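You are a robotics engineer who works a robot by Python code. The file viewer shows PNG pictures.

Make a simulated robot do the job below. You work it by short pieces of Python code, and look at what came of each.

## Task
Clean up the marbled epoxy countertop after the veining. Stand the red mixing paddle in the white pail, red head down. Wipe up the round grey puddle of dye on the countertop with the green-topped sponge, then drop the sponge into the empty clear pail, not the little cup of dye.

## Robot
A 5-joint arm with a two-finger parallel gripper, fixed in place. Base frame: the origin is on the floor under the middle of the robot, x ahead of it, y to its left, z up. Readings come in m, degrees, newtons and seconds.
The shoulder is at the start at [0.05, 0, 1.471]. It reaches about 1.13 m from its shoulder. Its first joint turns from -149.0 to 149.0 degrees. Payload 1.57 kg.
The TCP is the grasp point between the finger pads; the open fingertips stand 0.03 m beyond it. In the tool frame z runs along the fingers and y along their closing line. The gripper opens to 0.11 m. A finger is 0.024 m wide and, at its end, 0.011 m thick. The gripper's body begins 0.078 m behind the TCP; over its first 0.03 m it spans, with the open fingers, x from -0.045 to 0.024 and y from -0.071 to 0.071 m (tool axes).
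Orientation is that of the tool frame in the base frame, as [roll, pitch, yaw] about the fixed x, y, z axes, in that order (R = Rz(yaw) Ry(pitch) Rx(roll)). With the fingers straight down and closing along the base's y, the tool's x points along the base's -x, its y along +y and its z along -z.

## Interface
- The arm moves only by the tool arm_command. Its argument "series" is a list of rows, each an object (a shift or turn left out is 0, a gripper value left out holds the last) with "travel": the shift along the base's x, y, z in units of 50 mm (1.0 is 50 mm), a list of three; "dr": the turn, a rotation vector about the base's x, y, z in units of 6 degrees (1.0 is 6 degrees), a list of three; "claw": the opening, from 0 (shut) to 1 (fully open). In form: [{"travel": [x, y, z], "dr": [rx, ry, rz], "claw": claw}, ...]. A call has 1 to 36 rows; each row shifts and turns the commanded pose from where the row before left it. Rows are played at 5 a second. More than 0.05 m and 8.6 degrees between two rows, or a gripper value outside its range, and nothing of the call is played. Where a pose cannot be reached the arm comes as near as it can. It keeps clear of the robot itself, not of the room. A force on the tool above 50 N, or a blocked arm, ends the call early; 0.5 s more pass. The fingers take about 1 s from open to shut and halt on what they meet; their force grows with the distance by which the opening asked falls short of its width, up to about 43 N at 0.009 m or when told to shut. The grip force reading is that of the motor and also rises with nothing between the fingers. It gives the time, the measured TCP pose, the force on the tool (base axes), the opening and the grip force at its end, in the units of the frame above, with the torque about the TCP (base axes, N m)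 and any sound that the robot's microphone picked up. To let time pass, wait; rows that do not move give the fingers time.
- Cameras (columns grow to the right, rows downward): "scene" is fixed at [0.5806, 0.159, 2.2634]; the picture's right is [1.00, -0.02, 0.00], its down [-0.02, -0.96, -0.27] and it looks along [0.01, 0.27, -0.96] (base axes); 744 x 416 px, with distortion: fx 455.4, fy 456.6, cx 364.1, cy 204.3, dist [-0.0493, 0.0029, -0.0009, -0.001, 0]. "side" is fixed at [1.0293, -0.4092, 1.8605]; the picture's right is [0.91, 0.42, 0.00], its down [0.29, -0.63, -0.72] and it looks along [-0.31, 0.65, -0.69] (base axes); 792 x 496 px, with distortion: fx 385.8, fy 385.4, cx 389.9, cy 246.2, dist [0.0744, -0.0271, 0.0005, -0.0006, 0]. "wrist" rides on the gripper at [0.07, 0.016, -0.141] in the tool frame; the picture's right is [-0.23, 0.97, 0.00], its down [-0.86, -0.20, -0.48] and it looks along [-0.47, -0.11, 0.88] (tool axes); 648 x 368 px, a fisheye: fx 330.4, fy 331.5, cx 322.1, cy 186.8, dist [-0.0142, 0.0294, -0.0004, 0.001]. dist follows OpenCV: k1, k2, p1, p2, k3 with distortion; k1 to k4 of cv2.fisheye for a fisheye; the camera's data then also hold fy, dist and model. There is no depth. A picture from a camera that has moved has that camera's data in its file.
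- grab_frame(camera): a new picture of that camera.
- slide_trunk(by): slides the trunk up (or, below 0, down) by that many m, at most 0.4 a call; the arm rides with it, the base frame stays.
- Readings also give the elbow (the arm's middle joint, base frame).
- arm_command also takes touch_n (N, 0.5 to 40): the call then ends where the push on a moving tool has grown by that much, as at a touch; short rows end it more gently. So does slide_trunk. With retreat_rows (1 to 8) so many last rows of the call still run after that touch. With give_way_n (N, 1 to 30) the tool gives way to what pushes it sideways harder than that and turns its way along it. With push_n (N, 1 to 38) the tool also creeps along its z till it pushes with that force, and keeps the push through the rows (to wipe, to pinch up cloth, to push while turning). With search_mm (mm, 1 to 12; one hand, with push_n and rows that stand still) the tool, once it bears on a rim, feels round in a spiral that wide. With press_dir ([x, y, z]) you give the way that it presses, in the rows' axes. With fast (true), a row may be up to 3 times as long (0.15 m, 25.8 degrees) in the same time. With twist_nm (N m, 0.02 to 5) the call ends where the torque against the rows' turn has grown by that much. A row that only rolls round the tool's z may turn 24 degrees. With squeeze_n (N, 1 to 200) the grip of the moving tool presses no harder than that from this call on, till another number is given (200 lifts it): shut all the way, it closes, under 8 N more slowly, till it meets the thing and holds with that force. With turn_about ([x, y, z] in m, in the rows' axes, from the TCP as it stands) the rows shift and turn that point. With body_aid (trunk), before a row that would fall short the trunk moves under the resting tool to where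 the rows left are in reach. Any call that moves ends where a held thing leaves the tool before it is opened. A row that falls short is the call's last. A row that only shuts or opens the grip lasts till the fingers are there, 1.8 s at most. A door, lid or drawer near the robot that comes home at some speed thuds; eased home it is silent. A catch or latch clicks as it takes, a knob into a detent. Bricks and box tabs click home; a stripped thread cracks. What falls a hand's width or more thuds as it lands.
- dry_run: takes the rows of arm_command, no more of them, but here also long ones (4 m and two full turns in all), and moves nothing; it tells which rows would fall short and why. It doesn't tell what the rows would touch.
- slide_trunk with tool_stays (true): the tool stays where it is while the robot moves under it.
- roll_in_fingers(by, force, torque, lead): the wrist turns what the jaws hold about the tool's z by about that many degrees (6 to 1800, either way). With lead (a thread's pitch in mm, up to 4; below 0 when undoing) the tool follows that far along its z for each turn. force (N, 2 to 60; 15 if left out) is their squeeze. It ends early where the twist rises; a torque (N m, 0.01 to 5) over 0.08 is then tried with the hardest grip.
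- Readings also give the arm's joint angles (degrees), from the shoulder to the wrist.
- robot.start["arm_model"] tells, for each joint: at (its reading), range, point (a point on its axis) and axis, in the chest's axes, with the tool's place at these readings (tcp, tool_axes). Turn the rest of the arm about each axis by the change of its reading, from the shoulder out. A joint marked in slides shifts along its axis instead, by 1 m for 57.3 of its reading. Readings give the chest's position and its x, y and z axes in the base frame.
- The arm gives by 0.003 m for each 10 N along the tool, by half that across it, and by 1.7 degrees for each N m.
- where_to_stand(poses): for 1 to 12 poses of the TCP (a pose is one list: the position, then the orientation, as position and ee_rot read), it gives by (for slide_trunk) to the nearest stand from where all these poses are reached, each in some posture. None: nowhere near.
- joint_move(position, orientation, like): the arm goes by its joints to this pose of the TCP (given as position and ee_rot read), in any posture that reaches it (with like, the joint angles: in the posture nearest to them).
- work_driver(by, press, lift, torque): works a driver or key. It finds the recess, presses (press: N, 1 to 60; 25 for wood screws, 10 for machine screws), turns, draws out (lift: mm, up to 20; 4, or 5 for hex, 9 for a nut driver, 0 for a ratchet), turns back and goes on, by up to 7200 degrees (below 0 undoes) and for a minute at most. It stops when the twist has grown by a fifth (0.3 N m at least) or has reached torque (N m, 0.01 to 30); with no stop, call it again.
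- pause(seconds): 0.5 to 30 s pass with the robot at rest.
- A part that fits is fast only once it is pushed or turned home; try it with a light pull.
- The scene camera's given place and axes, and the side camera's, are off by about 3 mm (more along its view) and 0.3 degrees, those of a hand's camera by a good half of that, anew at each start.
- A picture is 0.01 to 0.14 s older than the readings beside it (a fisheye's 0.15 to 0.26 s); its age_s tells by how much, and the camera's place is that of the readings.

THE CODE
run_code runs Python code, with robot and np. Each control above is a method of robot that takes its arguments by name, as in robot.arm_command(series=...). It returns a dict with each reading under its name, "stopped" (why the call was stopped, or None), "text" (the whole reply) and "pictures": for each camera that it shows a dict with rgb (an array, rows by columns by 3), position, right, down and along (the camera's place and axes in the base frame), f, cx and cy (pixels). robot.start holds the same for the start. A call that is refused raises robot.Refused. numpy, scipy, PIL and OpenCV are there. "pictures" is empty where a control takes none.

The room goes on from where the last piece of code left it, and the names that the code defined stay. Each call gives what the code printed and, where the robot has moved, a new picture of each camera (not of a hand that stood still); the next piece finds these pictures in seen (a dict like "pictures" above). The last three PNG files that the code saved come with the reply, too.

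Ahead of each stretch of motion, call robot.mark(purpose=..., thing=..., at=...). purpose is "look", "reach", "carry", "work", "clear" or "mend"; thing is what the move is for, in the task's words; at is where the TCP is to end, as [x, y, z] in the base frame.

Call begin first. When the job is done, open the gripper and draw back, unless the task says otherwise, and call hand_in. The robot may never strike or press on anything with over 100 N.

Request:
begin()

```text
The code runs in /workdir/runs/start0.
clock: 0.0
position: [0.7706, -0.2736, 1.2334]
ee_rot: [-180.0, 0.0, -180.0]
contact_force: [0.2, -0.5, 0.0]
wrist_torque: [-0.03, 0.01, -0.02]
finger_gap: 0.11
finger_force: 0.1
joint angles: [20.7, 0.0, 0.0, 14.4, 0.0, -90.0, -20.7]
elbow: [0.6761, -0.235, 1.4719]
trunk travel left (down, up): [-0.966, 0.004]
chest position: [-0.0003, -0.0, 1.4717]
chest axes: [[1.0, 0.0, 0.0001], [0.0, 1.0, 0.0], [-0.0001, 0.0, 1.0]]
at 0 s; pictures: scene, wrist, side
```

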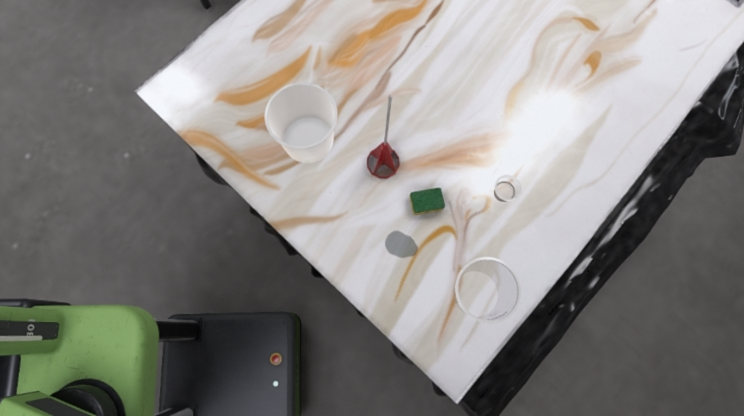

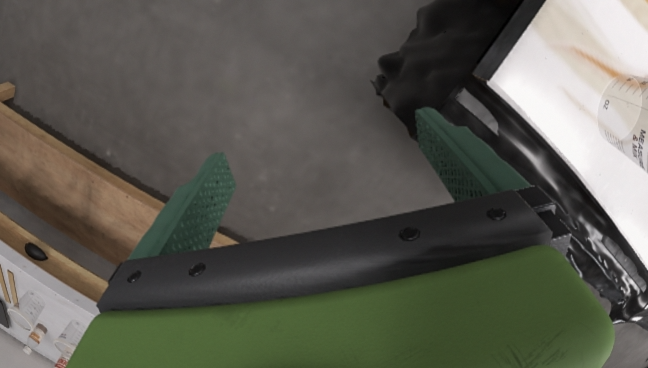

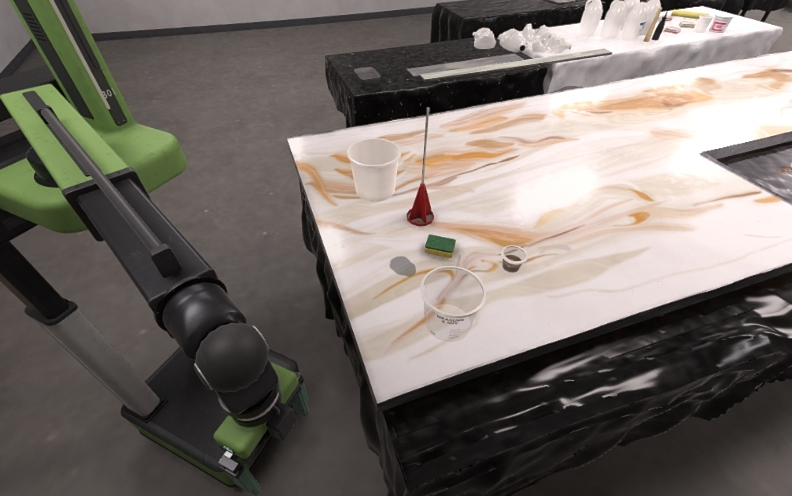

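```python
import cv2, json
from PIL import Image
s=robot.start
for k,v in s.items():
    if k!='pictures': print(k, v)
for c,p in s['pictures'].items():
    print(c,{k:v for k,v in p.items() if k!='rgb'})
def crop(p,x0,y0,x1,y1,sc,name):
    im=Image.fromarray(np.asarray(p['rgb']).astype(np.uint8)).crop((x0,y0,x1,y1)).resize(((x1-x0)*sc,(y1-y0)*sc),Image.BICUBIC); im.save(name)
crop(s['pictures']['scene'],250,70,550,330,4,'a.png')
crop(s['pictures']['side'],320,90,560,350,4,'b.png')
```

```text
stopped None
text clock: 0.0
position: [0.7706, -0.2736, 1.2334]
ee_rot: [-180.0, 0.0, -180.0]
contact_force: [0.2, -0.5, 0.0]
wrist_torque: [-0.03, 0.01, -0.02]
finger_gap: 0.11
finger_force: 0.1
joint angles: [20.7, 0.0, 0.0, 14.4, 0.0, -90.0, -20.7]
elbow: [0.6761, -0.235, 1.4719]
trunk travel left (down, up): [-0.966, 0.004]
chest position: [-0.0003, -0.0, 1.4717]
chest axes: [[1.0, 0.0, 0.0001], [0.0, 1.0, 0.0], [-0.0001, 0.0, 1.0]]
clock 0.0
position [0.7706, -0.2736, 1.2334]
ee_rot [-180.0, 0.0, -180.0]
contact_force [0.2, -0.5, 0.0]
wrist_torque [-0.03, 0.01, -0.02]
finger_gap 0.11
finger_force 0.1
joint angles [20.7, 0.0, 0.0, 14.4, 0.0, -90.0, -20.7]
elbow [0.6761, -0.235, 1.4719]
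trunk travel left (down, up) [-0.966, 0.004]
chest position [-0.0003, -0.0, 1.4717]
chest axes [[1.0, 0.0, 0.0001], [0.0, 1.0, 0.0], [-0.0001, 0.0, 1.0]]
arm_model {'at': [20.7, 0.0, 0.0, 14.39, -0.01, -90.0, -20.7], 'range': [[-147.0, 147.0], [0.0, 0.0], [0.0, 0.0], [0.0, 22.0], [-164.0, 164.0], [-115.0, 115.0], [-172.0, 172.0]], 'point': [[0.0501, 0.0, -0.1099], [0.0501, 0.0, 0.0001], [0.4243, -0.1414, 0.0001], [0.6779, -0.2372, 0.0001], [0.6779, -0.2372, 0.0001], [0.7715, -0.2725, 0.0001], [0.7714, -0.2725, -0.0649]], 'axis': [[-0.0001, 0.0, -1.0], [0.0, 0.0, 0.0], [0.0, 0.0, 0.0], [0.9355, -0.3534, -0.0001], [0.9355, -0.3534, -0.0001], [-0.3534, -0.9355, 0.0001], [-0.0001, -0.0001, -1.0]], 'slides': [False, False, False, True, False, False, False], 'tcp': [0.7714, -0.2725, -0.2379], 'tool_axes': [[-1.0, 0.0, 0.0001], [0.0, 1.0, -0.0001], [-0.0001, -0.0001, -1.0]]}
scene {'position': array([0.5806, 0.159 , 2.2634]), 'right': array([ 0.9997, -0.0227,  0.    ]), 'down': array([-0.0219, -0.9629, -0.2691]), 'along': array([ 0.0061,  0.269 , -0.9631]), 'f': 455.4, 'cx': 364.1, 'cy': 204.3, 'fy': 456.6, 'dist': array([-0.0493,  0.0029, -0.0009, -0.001 ,  0.    ]), 'model': 'radial', 'age_s': 0.071}
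wrist {'position': array([ 0.7012, -0.2563,  1.3741]), 'right': array([2.276e-01, 9.738e-01, 4.000e-04]), 'down': array([ 0.8548, -0.2001,  0.4787]), 'along': array([ 0.4663, -0.1086, -0.878 ]), 'f': 330.4, 'cx': 322.1, 'cy': 186.8, 'fy': 331.5, 'dist': array([-0.0142,  0.0294, -0.0004,  0.001 ]), 'model': 'fisheye', 'age_s': 0.177}
side {'position': array([ 1.0293, -0.4092,  1.8605]), 'right': array([0.9054, 0.4245, 0.    ]), 'down': array([ 0.2934, -0.6257, -0.7228]), 'along': array([-0.3069,  0.6544, -0.691 ]), 'f': 385.8, 'cx': 389.9, 'cy': 246.2, 'fy': 385.4, 'dist': array([ 0.0744, -0.0271,  0.0005, -0.0006,  0.    ]), 'model': 'radial', 'age_s': 0.085}
at 0 s; pictures: a.png, b.png
```

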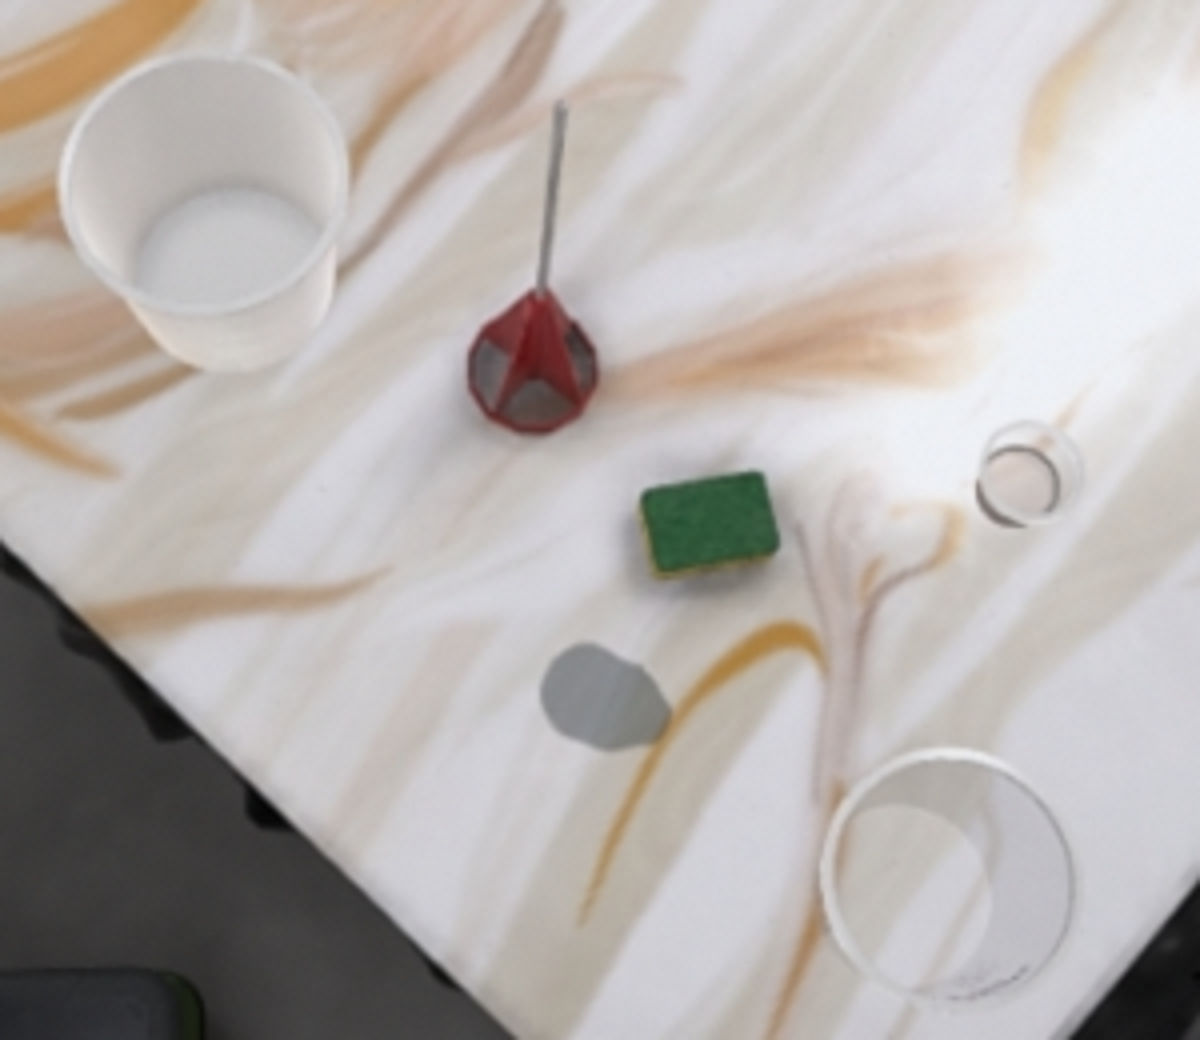

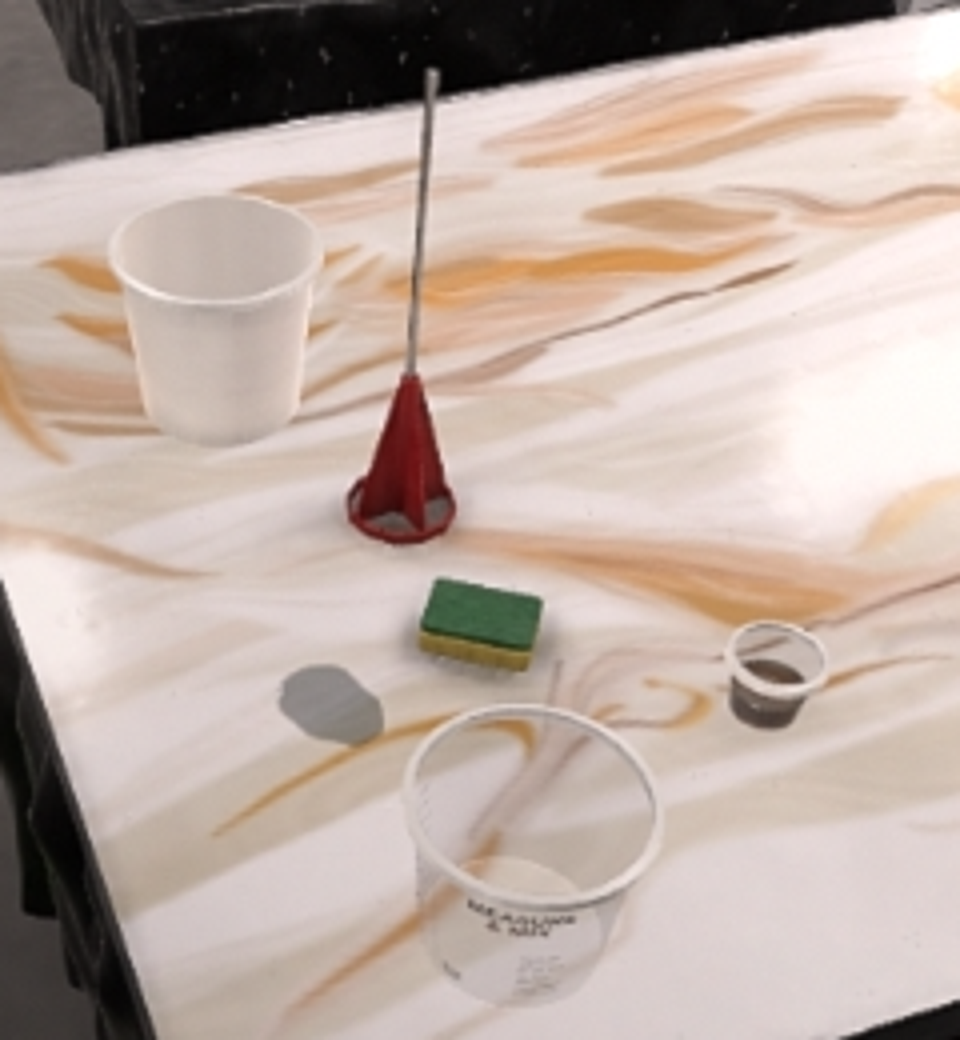

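```python
def K(p): return np.array([[p['f'],0,p['cx']],[0,p.get('fy',p['f']),p['cy']],[0,0,1.]])
def Rc(p): return np.array([p['right'],p['down'],p['along']],float)
def ray(p,uv):
    a=np.array(uv,float).reshape(-1,1,2)
    if p.get('model')=='fisheye': n=cv2.fisheye.undistortPoints(a,K(p),np.array(p['dist'],float).reshape(4,1))
    else: n=cv2.undistortPoints(a,K(p),np.array(p['dist'],float))
    n=n.reshape(-1,2); d=np.c_[n,np.ones(len(n))]@Rc(p); d/=np.linalg.norm(d,axis=1)[:,None]
    return d[0] if np.ndim(uv)==1 else d
def proj(p,X):
    X=np.array(X,float); c=(X.reshape(-1,3)-p['position'])@Rc(p).T
    if p.get('model')=='fisheye': u,_=cv2.fisheye.projectPoints(c.reshape(-1,1,3),np.zeros(3),np.zeros(3),K(p),np.array(p['dist'],float).reshape(4,1))
    else: u,_=cv2.projectPoints(c,np.zeros(3),np.zeros(3),K(p),np.array(p['dist'],float))
    u=u.reshape(-1,2); return u[0] if X.ndim==1 else u
def onz(p,uv,z):
    d=ray(p,uv); o=np.array(p['position'])
    if d.ndim==1: return o+d*(z-o[2])/d[2]
    return o+d*((z-o[2])/d[:,2])[:,None]
def tri(*obs):
    A=np.zeros((3,3));b=np.zeros(3)
    for p,uv in obs:
        d=ray(p,uv);M=np.eye(3)-np.outer(d,d);A+=M;b+=M@p['position']
    X=np.linalg.solve(A,b)
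    return X,[np.round(proj(p,X)-np.array(uv),1) for p,uv in obs]
np.set_printoptions(precision=4,suppress=True)
S0=s['pictures']['scene'];D0=s['pictures']['side']
fa=lambda x,y:(250+(x+.5)/4-.5,70+(y+.5)/4-.5)
fb=lambda x,y:(320+(x+.5)/4-.5,90+(y+.5)/4-.5)
for n,a,b in [('ptop',(561,103),(432,72)),('pneck',(542,292),(411,377)),('pbase',(533,372),(402,508)),('wrim',(205,183),(216,250)),('crim',(948,874),(533,803)),('cup rim',(1033,473),(776,658)),('puddle',(604,697),(331,704)),
 ('sp1',(641,491),(438,577)),('sp2',(763,469),(545,596)),('sp3',(780,548),(531,650)),('sp4',(657,573),(419,628)),('veintip',(582,924),(213,836)),('vein2',(392,570),(212,575))]:
    print(n,*tri((S0,fa(*a)),(D0,fb(*b))))
print('corner',*tri((S0,(136,92)),(D0,(287,138))))
print('corner',*tri((S0,(458,403)),(D0,(378,404))))
```

```text
ptop [0.6504 0.6636 1.3538] [array([ 0.4, -0.2]), array([-0.3,  0.1])]
pneck [0.651  0.6677 1.0788] [array([-0.1,  0.1]), array([ 0.1, -0.1])]
pbase [0.6513 0.6643 0.9325] [array([ 0.2, -0.1]), array([-0.2,  0. ])]
wrim [0.4183 0.745  1.1056] [array([ 0.5, -0.3]), array([-0.5,  0.1])]
crim [0.9013 0.2586 1.0691] [array([-0.4,  0.2]), array([ 0.4, -0.1])]
cup rim [1.0147 0.5563 0.9843] [array([-0.4,  0.2]), array([ 0.3, -0.1])]
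puddle [0.6938 0.4066 0.9293] [array([-0.4,  0.3]), array([ 0.3, -0.1])]
sp1 [0.727  0.5568 0.9611] [array([ 0.1, -0.1]), array([-0.1,  0. ])]
sp2 [0.8193 0.5714 0.9624] [array([ 0.1, -0. ]), array([-0.1, -0. ])]
sp3 [0.8285 0.5115 0.9549] [array([-0.2,  0.1]), array([ 0.2, -0.1])]
sp4 [0.7353 0.4936 0.9579] [array([-0.2,  0.1]), array([ 0.1, -0.1])]
veintip [0.6698 0.2407 0.9315] [array([-0.7,  0.5]), array([ 0.7, -0.2])]
vein2 [0.5359 0.5048 0.9341] [array([-1. ,  0.7]), array([ 1. , -0.2])]
corner [-0.1463  0.9272  0.9446] [array([ 1. , -0.7]), array([-0.9,  0. ])]
corner [ 0.8295 -0.0407  0.9343] [array([-1.2,  1.1]), array([ 1.7, -0.4])]
at 0 s; pictures: none, as the robot has not moved
```

```python
from scipy.spatial.transform import Rotation as Rot, Slerp
def Rof(r): return Rot.from_euler('xyz',r['ee_rot'],degrees=True)
SH=np.array([0.05,0,0])
def pol(r,az,z): a=np.radians(az); return np.array([0.05+r*np.cos(a),r*np.sin(a),z])
def topol(X): return np.hypot(X[0]-.05,X[1]),np.degrees(np.arctan2(X[1],X[0]-.05))
Rdown=Rot.from_matrix(np.diag([-1.,1,-1]))
def ori(az,up=0,roll=0): # up: lean from straight down towards outward radial
    return Rot.from_euler('z',az,degrees=True)*Rot.from_euler('y',-up,degrees=True)*Rdown*Rot.from_euler('z',roll,degrees=True)
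def rows_from(p0,R0,poses,claws=None):
    out=[];p=np.array(p0,float);R=R0
    for i,(q,Q) in enumerate(poses):
        r={'travel':((np.array(q)-p)/0.05).tolist(),'dr':((Q*R.inv()).as_rotvec(degrees=True)/6).tolist()}
        if claws is not None and claws[i] is not None: r['claw']=float(claws[i])
        out.append(r);p=np.array(q,float);R=Q
    return out
print(robot.dry_run(series=[{'travel':[0,0,-0.4]}]*10)['text'])
for X in [(0.651,0.665),(0.418,0.745),(0.778,0.533),(0.694,0.407),(0.901,0.259)]: print(topol(X))
Rg=ori(47.9,90)
print(Rg.as_matrix(),Rg.as_euler('xyz',degrees=True))
print(robot.where_to_stand(poses=[[0.651,0.665,1.23]+Rg.as_euler('xyz',degrees=True).tolist()])['text'])
```

```text
would fall short: row 1, 2, 3, 4, 5, 6, 7, 8, 9, 10 (row 1: the arm can't take that pose from this posture; short by 0.02 m and 0.0 degrees; the last pose is in reach with the trunk moved by -0.2 m; with body_aid the robot looks for a place from which the rows are in reach)
(np.float64(0.8963403371487864), np.float64(47.89400547949382))
(np.float64(0.8309326085790592), np.float64(63.71248272097825))
(np.float64(0.9022599403719529), np.float64(36.20945681718606))
(np.float64(0.7618300335376651), np.float64(32.29237789456713))
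(np.float64(0.8895403307326768), np.float64(16.927513064147043))
[[-0.     -0.742   0.6704]
 [-0.      0.6704  0.742 ]
 [-1.     -0.     -0.    ]] [-47.9  90.    0. ]
by: None
at 0 s; pictures: scene, wrist, side
```

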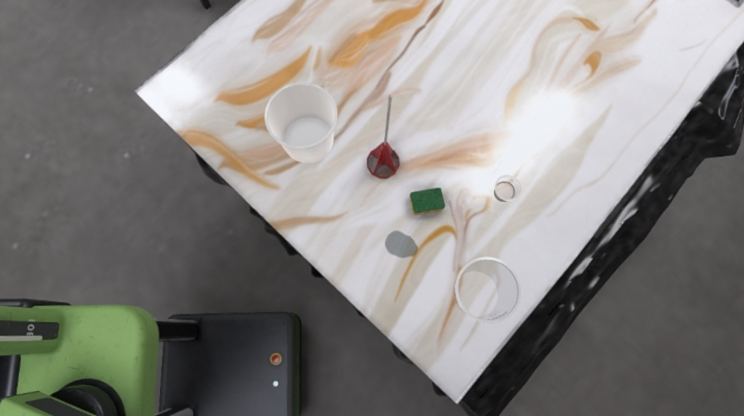

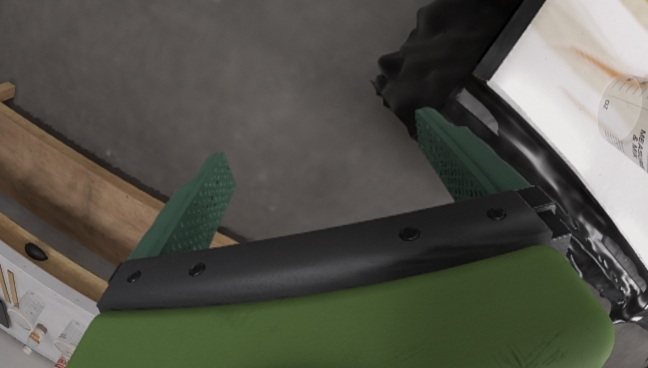

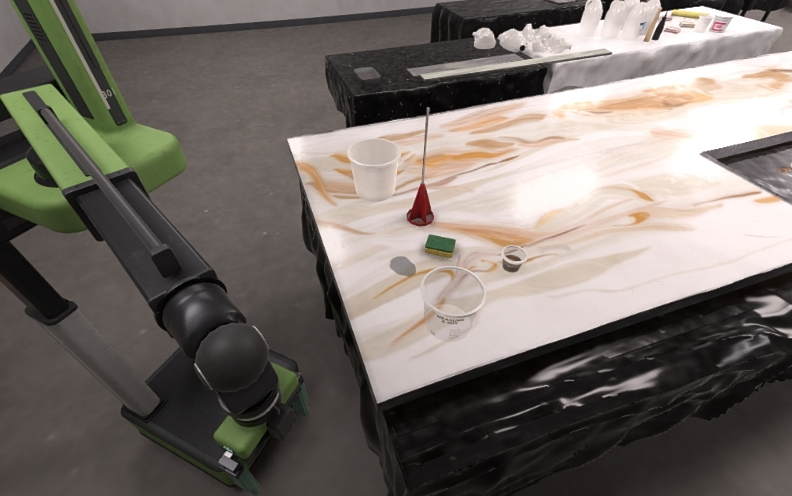

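```python
import warnings; warnings.filterwarnings('ignore')
L=0.238
def fk(az,rw,up,roll,zc):
    R=ori(az,up,roll); return pol(rw,az,zc)+R.apply([0,0,L]),R
print(fk(-20.7,0.7712,0,-20.7,1.4717)[0],fk(-20.7,0.7712,0,-20.7,1.4717)[1].as_matrix())
def ease(n,a=0.25):
    t=np.linspace(0,1,n+1)[1:]; v=1/(1-a)
    return np.where(t<a,v*t*t/(2*a),np.where(t>1-a,1-v*(1-t)**2/(2*a),v*(t-a/2)))
q0=np.array([-20.79,0.7708,0,-20.79]); 
for up in (90,85,80):
    q1=np.array([47.9,0.56,up,0])
    poses=[fk(*(q0+(q1-q0)*t),1.4714) for t in ease(30)]
    rows=rows_from(s['position'],Rof(s),poses)
    print(max(np.linalg.norm(r['travel']) for r in rows),max(np.linalg.norm(r['dr']) for r in rows))
    print(robot.dry_run(series=rows)['text'])
    for z in (1.23,1.2214,1.2):
        print(up,z,robot.where_to_stand(poses=[[0.651,0.665,z]+ori(47.9,up).as_euler('xyz',degrees=True).tolist()])['text'])
```

```text
[ 0.7714 -0.2726  1.2337] [[-1.  0.  0.]
 [ 0.  1.  0.]
 [ 0.  0. -1.]]
0.9412609141144066 0.8221322192353323
every row is in reach
90 1.23 by: None
90 1.2214 by: None
90 1.2 by: None
0.9261625867661749 0.7860217922822832
every row is in reach
85 1.23 by: None
85 1.2214 by: None
85 1.2 by: None
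0.910771173166989 0.750194491905016
every row is in reach
80 1.23 by: -0.2
80 1.2214 by: None
80 1.2 by: None
at 0 s; pictures: scene, wrist, side
```

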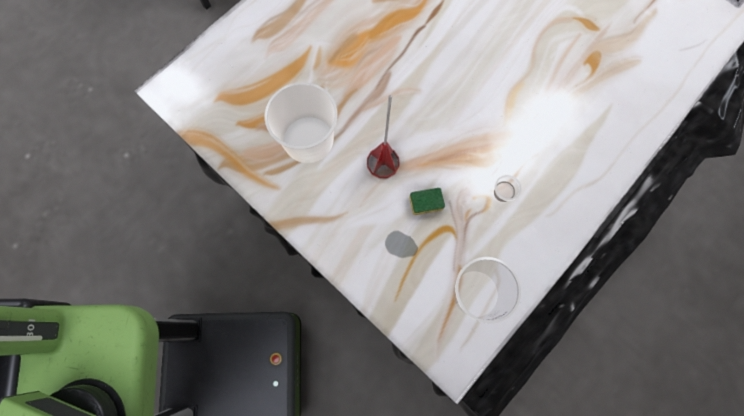

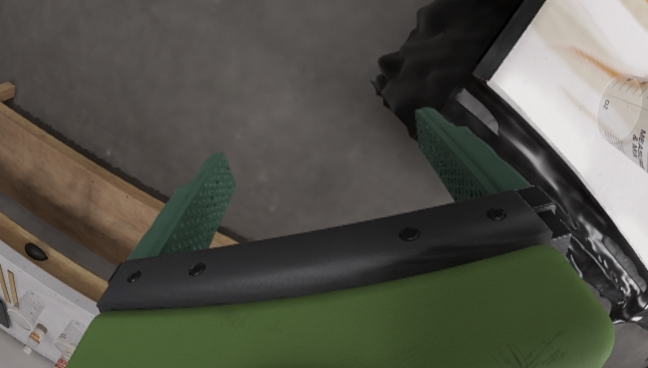

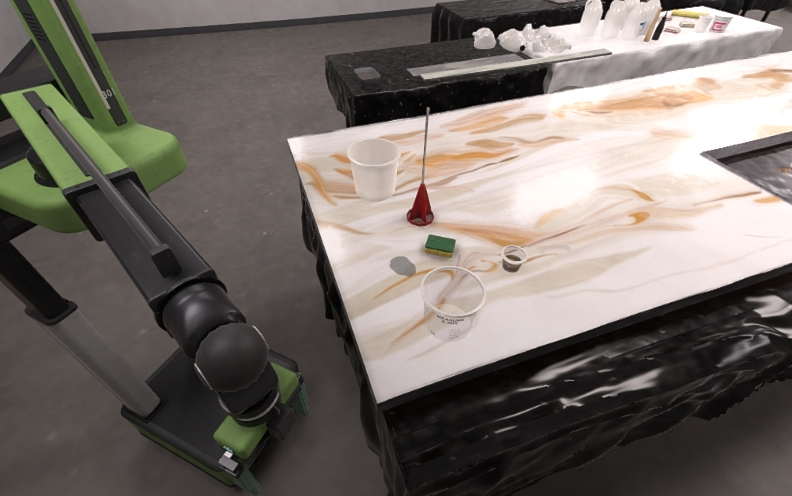

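```python
from PIL import ImageDraw
def avg(cam,n=6):
    ps=[robot.grab_frame(camera=cam)['pictures'][cam] for _ in range(n)]
    p=dict(ps[-1]);p['rgb']=np.mean([q['rgb'] for q in ps],0);return p
def circ(c,r,n=48): a=np.linspace(0,2*np.pi,n,endpoint=False); return np.array(c)+r*np.c_[np.cos(a),np.sin(a),0*a]
def over(p,box,sc,name,pts=()):
    x0,y0,x1,y1=box
    im=Image.fromarray(np.asarray(p['rgb']).astype(np.uint8)).crop(box).resize(((x1-x0)*sc,(y1-y0)*sc),Image.BICUBIC);d=ImageDraw.Draw(im)
    for P in pts:
        for u in proj(p,np.array(P,float).reshape(-1,3)):
            x=(u[0]-x0+.5)*sc-.5;y=(u[1]-y0+.5)*sc-.5;d.ellipse((x-1.5,y-1.5,x+1.5,y+1.5),fill=(0,80,255))
    im.save(name)
S1=avg('scene');D1=avg('side')
pts=[circ((0.418,0.745,1.1056),0.098),circ((0.418,0.745,0.929),0.078),circ((0.9013,0.2586,1.069),0.080),circ((0.9013,0.2586,0.929),0.064),circ((0.651,0.665,0.932),0.05),[(0.651,0.665,z) for z in np.linspace(1.08,1.354,8)],circ((1.0147,0.5563,0.984),0.038)]
over(S1,(250,70,550,330),4,'a.png',pts);over(D1,(320,90,560,350),4,'b.png',pts)
```

```text
at 0 s; pictures: a.png, b.png
```

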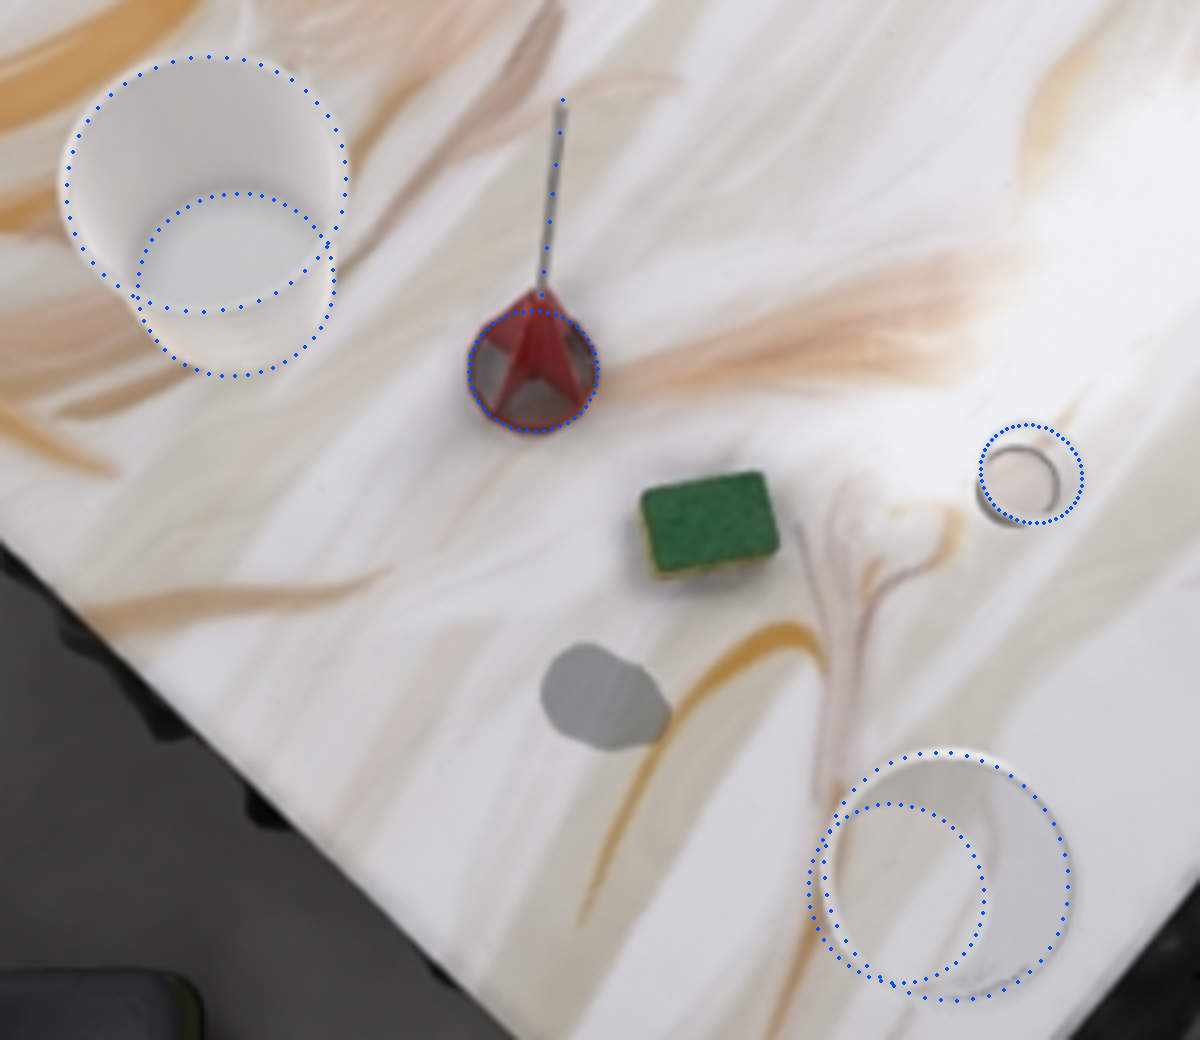

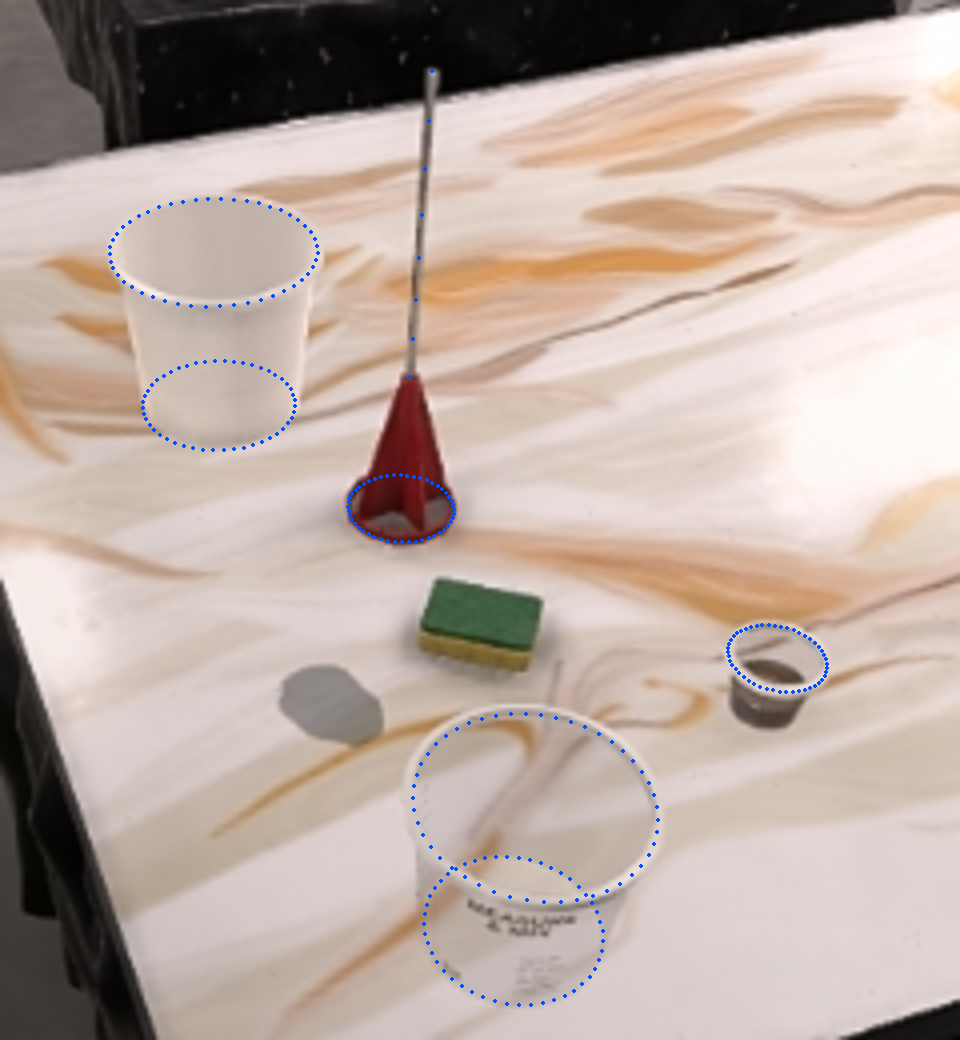

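```python
def show(r): print(r['text'])
UP=82
PAD=np.array([0.651,0.665]); rp,ap=topol(PAD)
q1=np.array([ap,rp-L*np.sin(np.radians(UP)),UP,0])
N=32;T=ease(N,0.2);Tu=np.r_[ease(N-3,0.2),1,1,1]
poses=[]
for t,tu in zip(T,Tu):
    q=q0+(q1-q0)*np.array([t,t,tu,tu]);poses.append(fk(*q,1.4714))
rows=rows_from(s['position'],Rof(s),poses,[0.65]*N)
print(max(np.linalg.norm(r['travel']) for r in rows),max(np.linalg.norm(r['dr']) for r in rows))
d=robot.dry_run(series=rows)['text'];print(d)
if 'every row' in d:
    robot.mark(purpose='reach',thing='red mixing paddle',at=[0.651,0.665,1.22])
    r=robot.arm_command(series=rows);show(r);print(poses[-1][0])
```

```text
0.8957219114435114 0.7224456695257251
every row is in reach
clock: 6.9
position: [0.6515, 0.6668, 1.4376]
ee_rot: [-179.7, 81.9, -131.9]
contact_force: [0.7, -1.1, -0.5]
wrist_torque: [0.0, -0.01, 0.0]
finger_gap: 0.0719
finger_force: 0.1
joint angles: [-48.0, 0.0, 0.0, 8.2, -0.8, -8.1, 0.8]
elbow: [0.4272, 0.4185, 1.4694]
joints allow a turn about the tool's z of: [170.0, -180.0]
trunk travel left (down, up): [-0.966, 0.004]
chest position: [-0.0004, 0.0001, 1.4717]
chest axes: [[1.0, 0.0, 0.0001], [0.0, 1.0, -0.0001], [-0.0001, 0.0001, 1.0]]
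[0.651  0.665  1.4383]
at 7 s; pictures: scene, wrist, side
```

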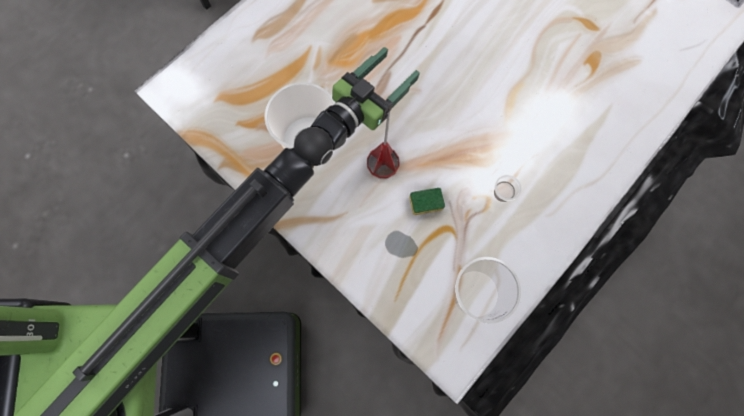

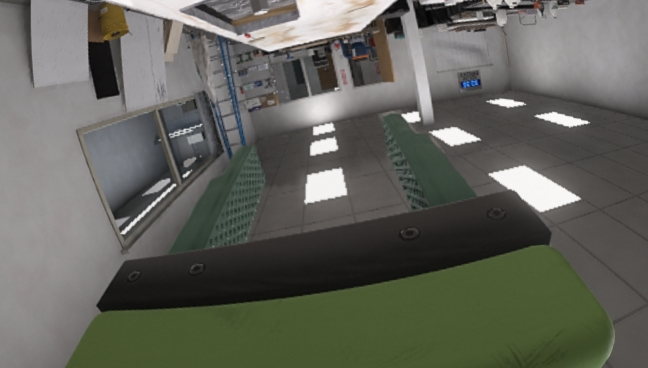

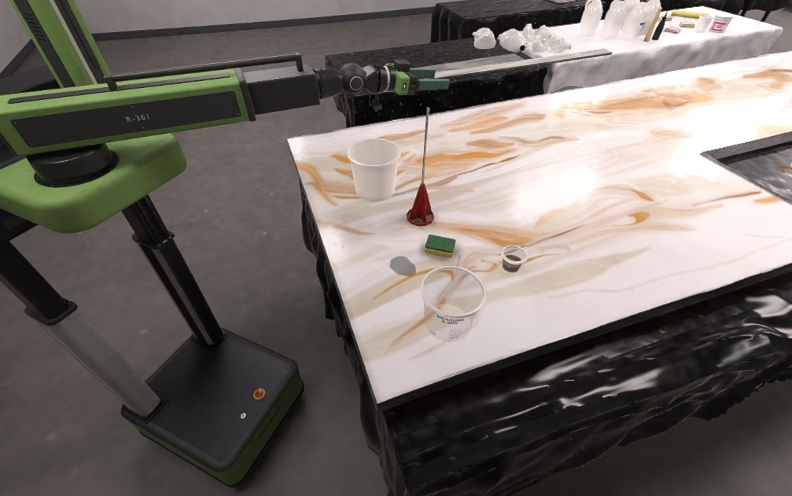

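```python
def tips(r):
    R=Rof(r);p=np.array(r['position']);g=r['finger_gap']/2
    return [p]+[p+R.apply([x,y,0.03]) for x in(-.012,.012) for y in(-g,g)]
over(seen['scene'],(330,30,450,130),8,'c.png',[tips(r)])
robot.mark(purpose='reach',thing='red mixing paddle',at=[0.651,0.666,1.22])
r=robot.slide_trunk(by=-0.218);show(r)
S=avg('scene',3);D=avg('side',3);W=avg('wrist',3)
over(S,(330,70,450,190),8,'a.png',[tips(r)]);over(D,(360,95,480,215),8,'b.png',[tips(r)])
```

```text
clock: 9.8
position: [0.651, 0.6654, 1.2207]
ee_rot: [-179.6, 82.0, -131.7]
contact_force: [0.0, 0.2, 0.5]
wrist_torque: [-0.01, -0.01, 0.0]
finger_gap: 0.0719
finger_force: 0.0
joint angles: [-48.0, 0.0, 0.0, 8.1, -0.6, -8.0, 0.6]
elbow: [0.4254, 0.4188, 1.2528]
trunk travel left (down, up): [-0.748, 0.222]
chest position: [-0.0004, 0.0011, 1.2534]
chest axes: [[1.0, 0.0, 0.0001], [0.0, 1.0, -0.0001], [-0.0001, 0.0001, 1.0]]
at 10 s; pictures: scene, wrist, side, c.png, a.png, b.png
```

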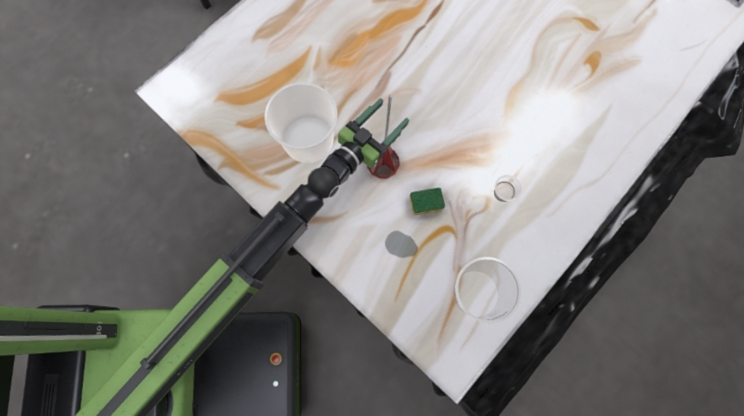

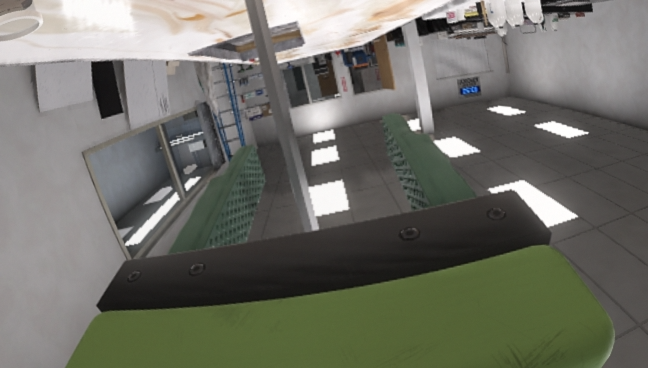

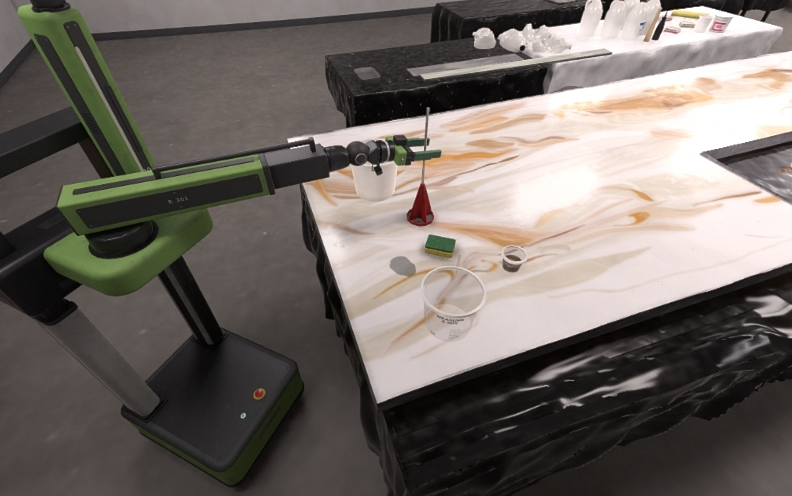

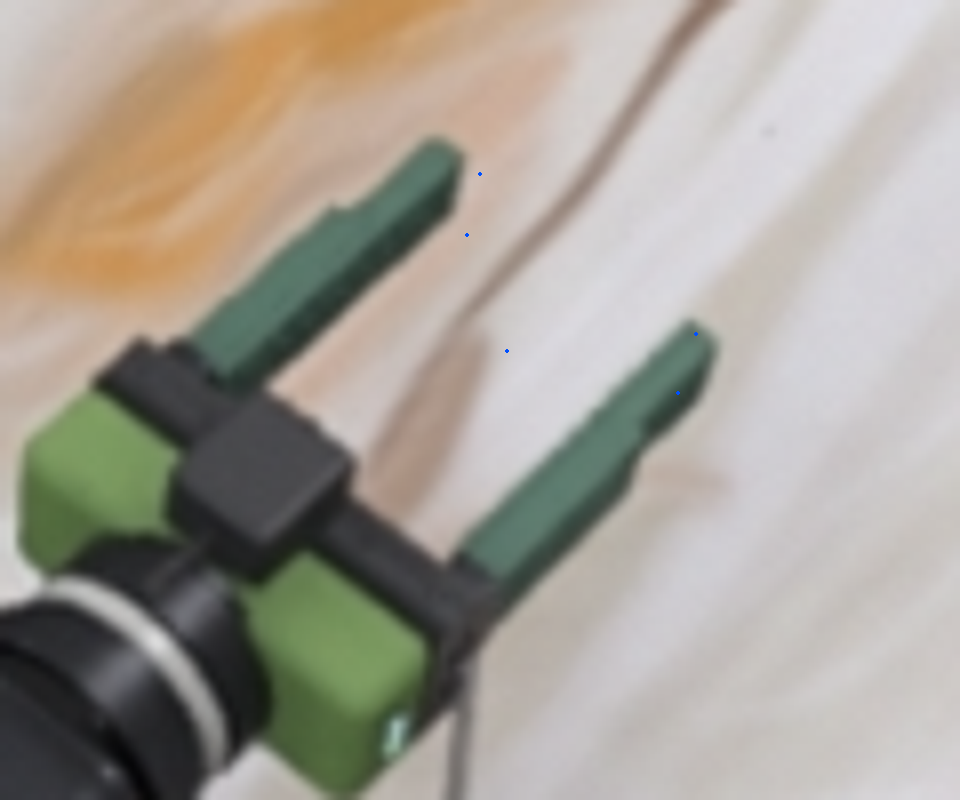

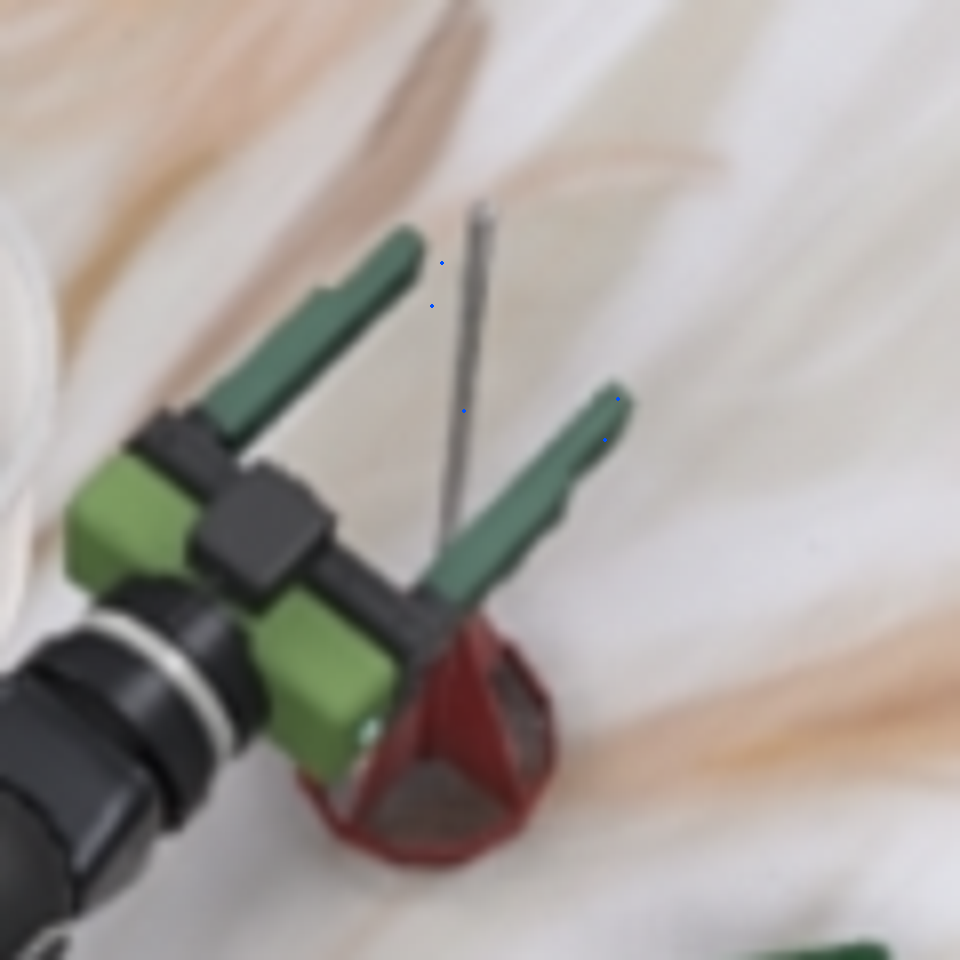

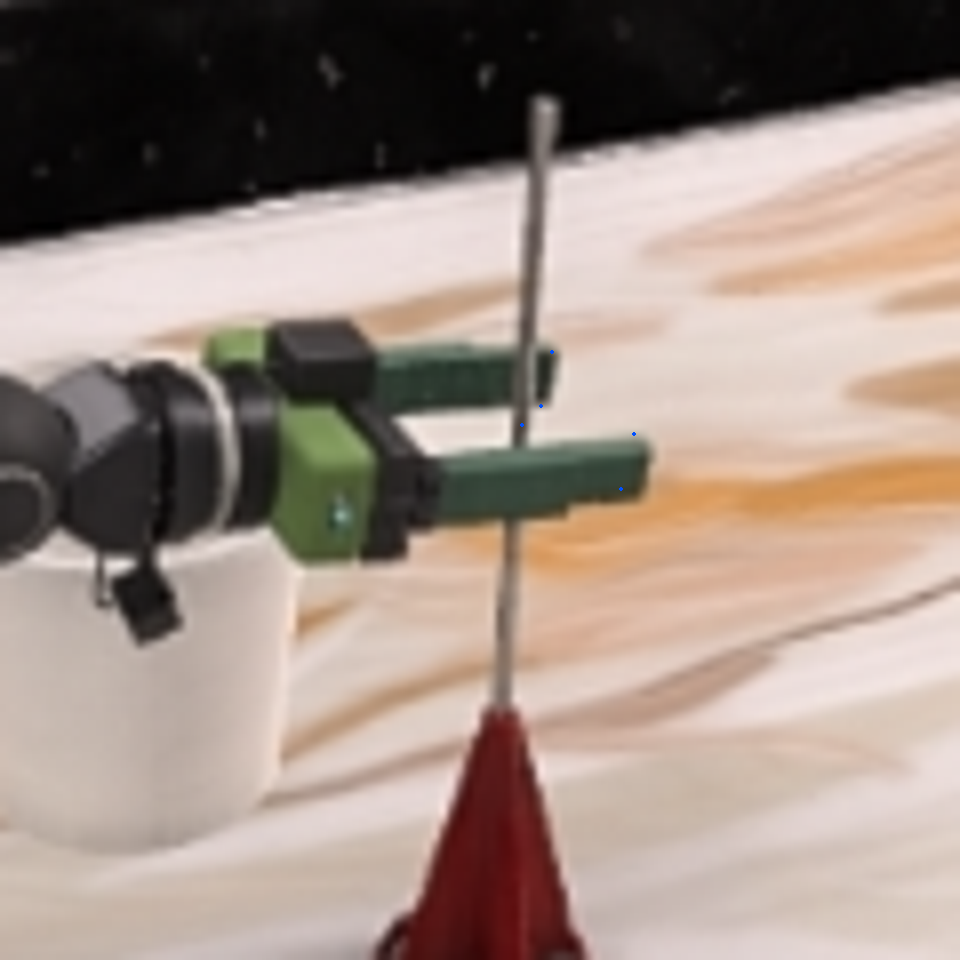

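```python
over(W,(160,0,500,270),3,'a.png',[tips(r),[(r['position'][0],r['position'][1],z) for z in np.linspace(1.15,1.28,14)]])
print(proj(W,r['position']))
g=W['rgb'].mean(2)
for v in (5,15,110,120,160,170,200,220):
    c=int(255+(310-255)*v/228); print(v,c-14,np.round(g[v,c-14:c+15]).astype(int))
```

```text
[322.6239 181.5634]
5 242 [215 217 217 186 140 110 110 111 110 108 104 101 101 110 122 128 129 127
 125 120 124 177 218 238 238 235 233 232 231]
15 244 [214 217 220 209 165 121 103 103 103 102 100 101  99 105 116 125 124 124
 122 119 117 138 196 229 229 227 228 229 231]
110 267 [ 67  86 123 122 105  86  86  87  88  88  86  85  85  85  93 101 100 100
  98  96  96 109 133 152 162 165 166 167 167]
120 269 [105 107 108 109 108  96  88  87  87  87  86  83  83  83  84  86  87  86
  87  85  82  82 118 152 162 164 164 167 170]
160 279 [ 58  59  60  61  61  61  73  80  83  83  82  80  77  76  81  96 103 108
 107 106 107 107  87  71  63  65  68  73  74]
170 282 [ 59  61  63  63  67  74  80  82  81  81  81  79  78  78  88 110 114 113
 114 114 116 114  81  65  67  68  69  69  72]
200 289 [ 81  80  80  81  83  84  91  96  92  91  92  93  96  98 104 139 163 175
 176 177 174 175 207 244 248 249 249 250 248]
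220 294 [ 81  82  84  86  88  88  89  95 101 106 106 108 109 107 107 119 169 189
 187 186 188 186 177 133  93  92  95  96  97]
at 10 s; pictures: a.png
```

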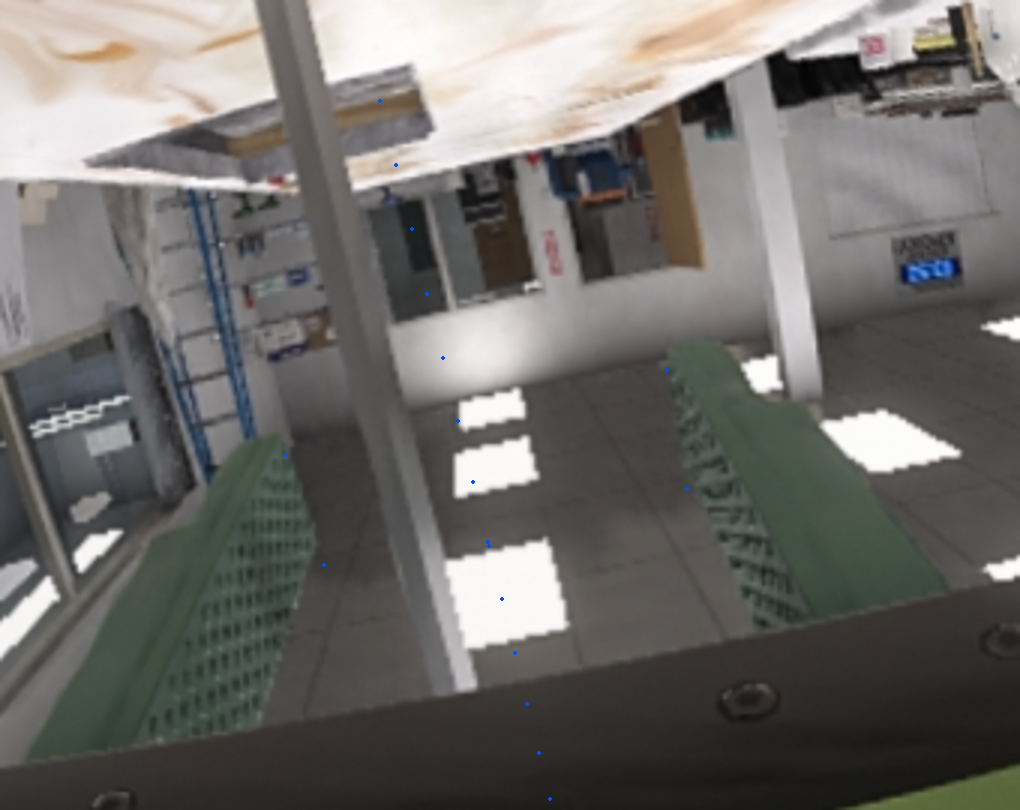

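```python
def cs(p): q=dict(p);q['cx']=p['cx']-1.6;q['cy']=p['cy']-2.4;return q
def cd(p): q=dict(p);q['cx']=p['cx']+0.3;return q
for n,a,b in [('ptop',(561,103),(432,72)),('pneck',(542,292),(411,377)),('pbase',(533,372),(402,508)),('wrim',(205,183),(216,250)),('crim',(948,874),(533,803)),('cup rim',(1033,473),(776,658)),('puddle',(604,697),(331,704)),
 ('sp1',(641,491),(438,577)),('sp2',(763,469),(545,596)),('sp3',(780,548),(531,650)),('sp4',(657,573),(419,628)),('veintip',(582,924),(213,836)),('vein2',(392,570),(212,575))]:
    print(n,*tri((cs(S0),fa(*a)),(cd(D0),fb(*b))))
for uv in [(254.3,5),(257.2,15),(279.7,110),(282.2,120),(292.9,160),(295.2,170),(302.7,200),(308.8,220)]:
    d=ray(W,uv);o=W['position'];e=np.array([np.cos(np.radians(47.9)),np.sin(np.radians(47.9)),0])
    X=o+d*((np.array([0.651,0.665,0])-o)@e)/(d@e);print(X,topol(X))
```

```text
ptop [0.6529 0.655  1.358 ] [array([ 0.2, -0.1]), array([-0.2,  0. ])]
pneck [0.6542 0.6566 1.0868] [array([-0.3,  0.2]), array([ 0.2, -0.1])]
pbase [0.6549 0.652  0.9431] [array([ 0.1, -0. ]), array([-0.1, -0. ])]
wrim [0.4236 0.7335 1.113 ] [array([ 0.4, -0.3]), array([-0.4,  0. ])]
crim [0.9023 0.2514 1.0775] [array([-0.5,  0.3]), array([ 0.5, -0.1])]
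cup rim [1.0146 0.5454 0.9944] [array([-0.6,  0.3]), array([ 0.6, -0.2])]
puddle [0.697  0.3972 0.9399] [array([-0.5,  0.3]), array([ 0.5, -0.1])]
sp1 [0.7298 0.5459 0.9711] [array([-0.,  0.]), array([ 0., -0.])]
sp2 [0.8212 0.5603 0.9726] [array([-0.1,  0.1]), array([ 0.1, -0. ])]
sp3 [0.8303 0.501  0.9652] [array([-0.3,  0.2]), array([ 0.3, -0.1])]
sp4 [0.738  0.4834 0.968 ] [array([-0.3,  0.2]), array([ 0.3, -0.1])]
veintip [0.6732 0.2331 0.942 ] [array([-0.7,  0.6]), array([ 0.8, -0.2])]
vein2 [0.5406 0.4944 0.9444] [array([-1.1,  0.8]), array([ 1. , -0.2])]
[0.6588 0.6579 1.1333] (np.float64(0.8964034354145017), np.float64(47.22014857017605))
[0.6587 0.6581 1.1383] (np.float64(0.8964010568510474), np.float64(47.23308380748885))
[0.6591 0.6577 1.183 ] (np.float64(0.8964080795278535), np.float64(47.19557715590978))
[0.6591 0.6576 1.1877] (np.float64(0.8964085592493458), np.float64(47.1930876885403))
[0.6591 0.6577 1.2072] (np.float64(0.8964074270239075), np.float64(47.19897745442801))
[0.6592 0.6576 1.2122] (np.float64(0.896409490036452), np.float64(47.18828230485916))
[0.6594 0.6574 1.2278] (np.float64(0.8964129970041688), np.float64(47.170461162480755))
[0.6592 0.6576 1.239 ] (np.float64(0.896409164817609), np.float64(47.18995761799253))
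at 10 s; pictures: none, as the robot has not moved
```

```python
qc=q1.copy(); zc=1.4714-0.218
def qrows(qs,claws=None):
    p0,R0=fk(*qc,zc); return rows_from(p0,R0,[fk(*q,zc) for q in qs],claws)
qg=qc+np.array([-0.66,-0.004,0,0])
rows=qrows([qc+(qg-qc)*t for t in (0.4,0.8,1)],[0.5,0.35,0.25])+[{'claw':0}]
robot.mark(purpose='reach',thing='red mixing paddle',at=fk(*qg,zc)[0].tolist())
r=robot.arm_command(series=rows);qc=qg;show(r)
```

```text
clock: 11.3
position: [0.6558, 0.6554, 1.2206]
ee_rot: [-179.3, 81.8, -132.0]
contact_force: [-0.5, 0.0, 0.0]
wrist_torque: [0.05, 0.04, -0.01]
finger_gap: 0.0071
finger_force: 42.8
joint angles: [-47.2, 0.0, 0.0, 7.9, 0.4, -8.1, -0.5]
elbow: [0.4298, 0.4104, 1.2561]
joints allow a turn about the tool's z of: [170.0, -180.0]
trunk travel left (down, up): [-0.748, 0.222]
chest position: [-0.0004, 0.0012, 1.2535]
chest axes: [[1.0, 0.0, 0.0001], [0.0, 1.0, -0.0001], [-0.0001, 0.0001, 1.0]]
at 11 s; pictures: scene, wrist, side
```

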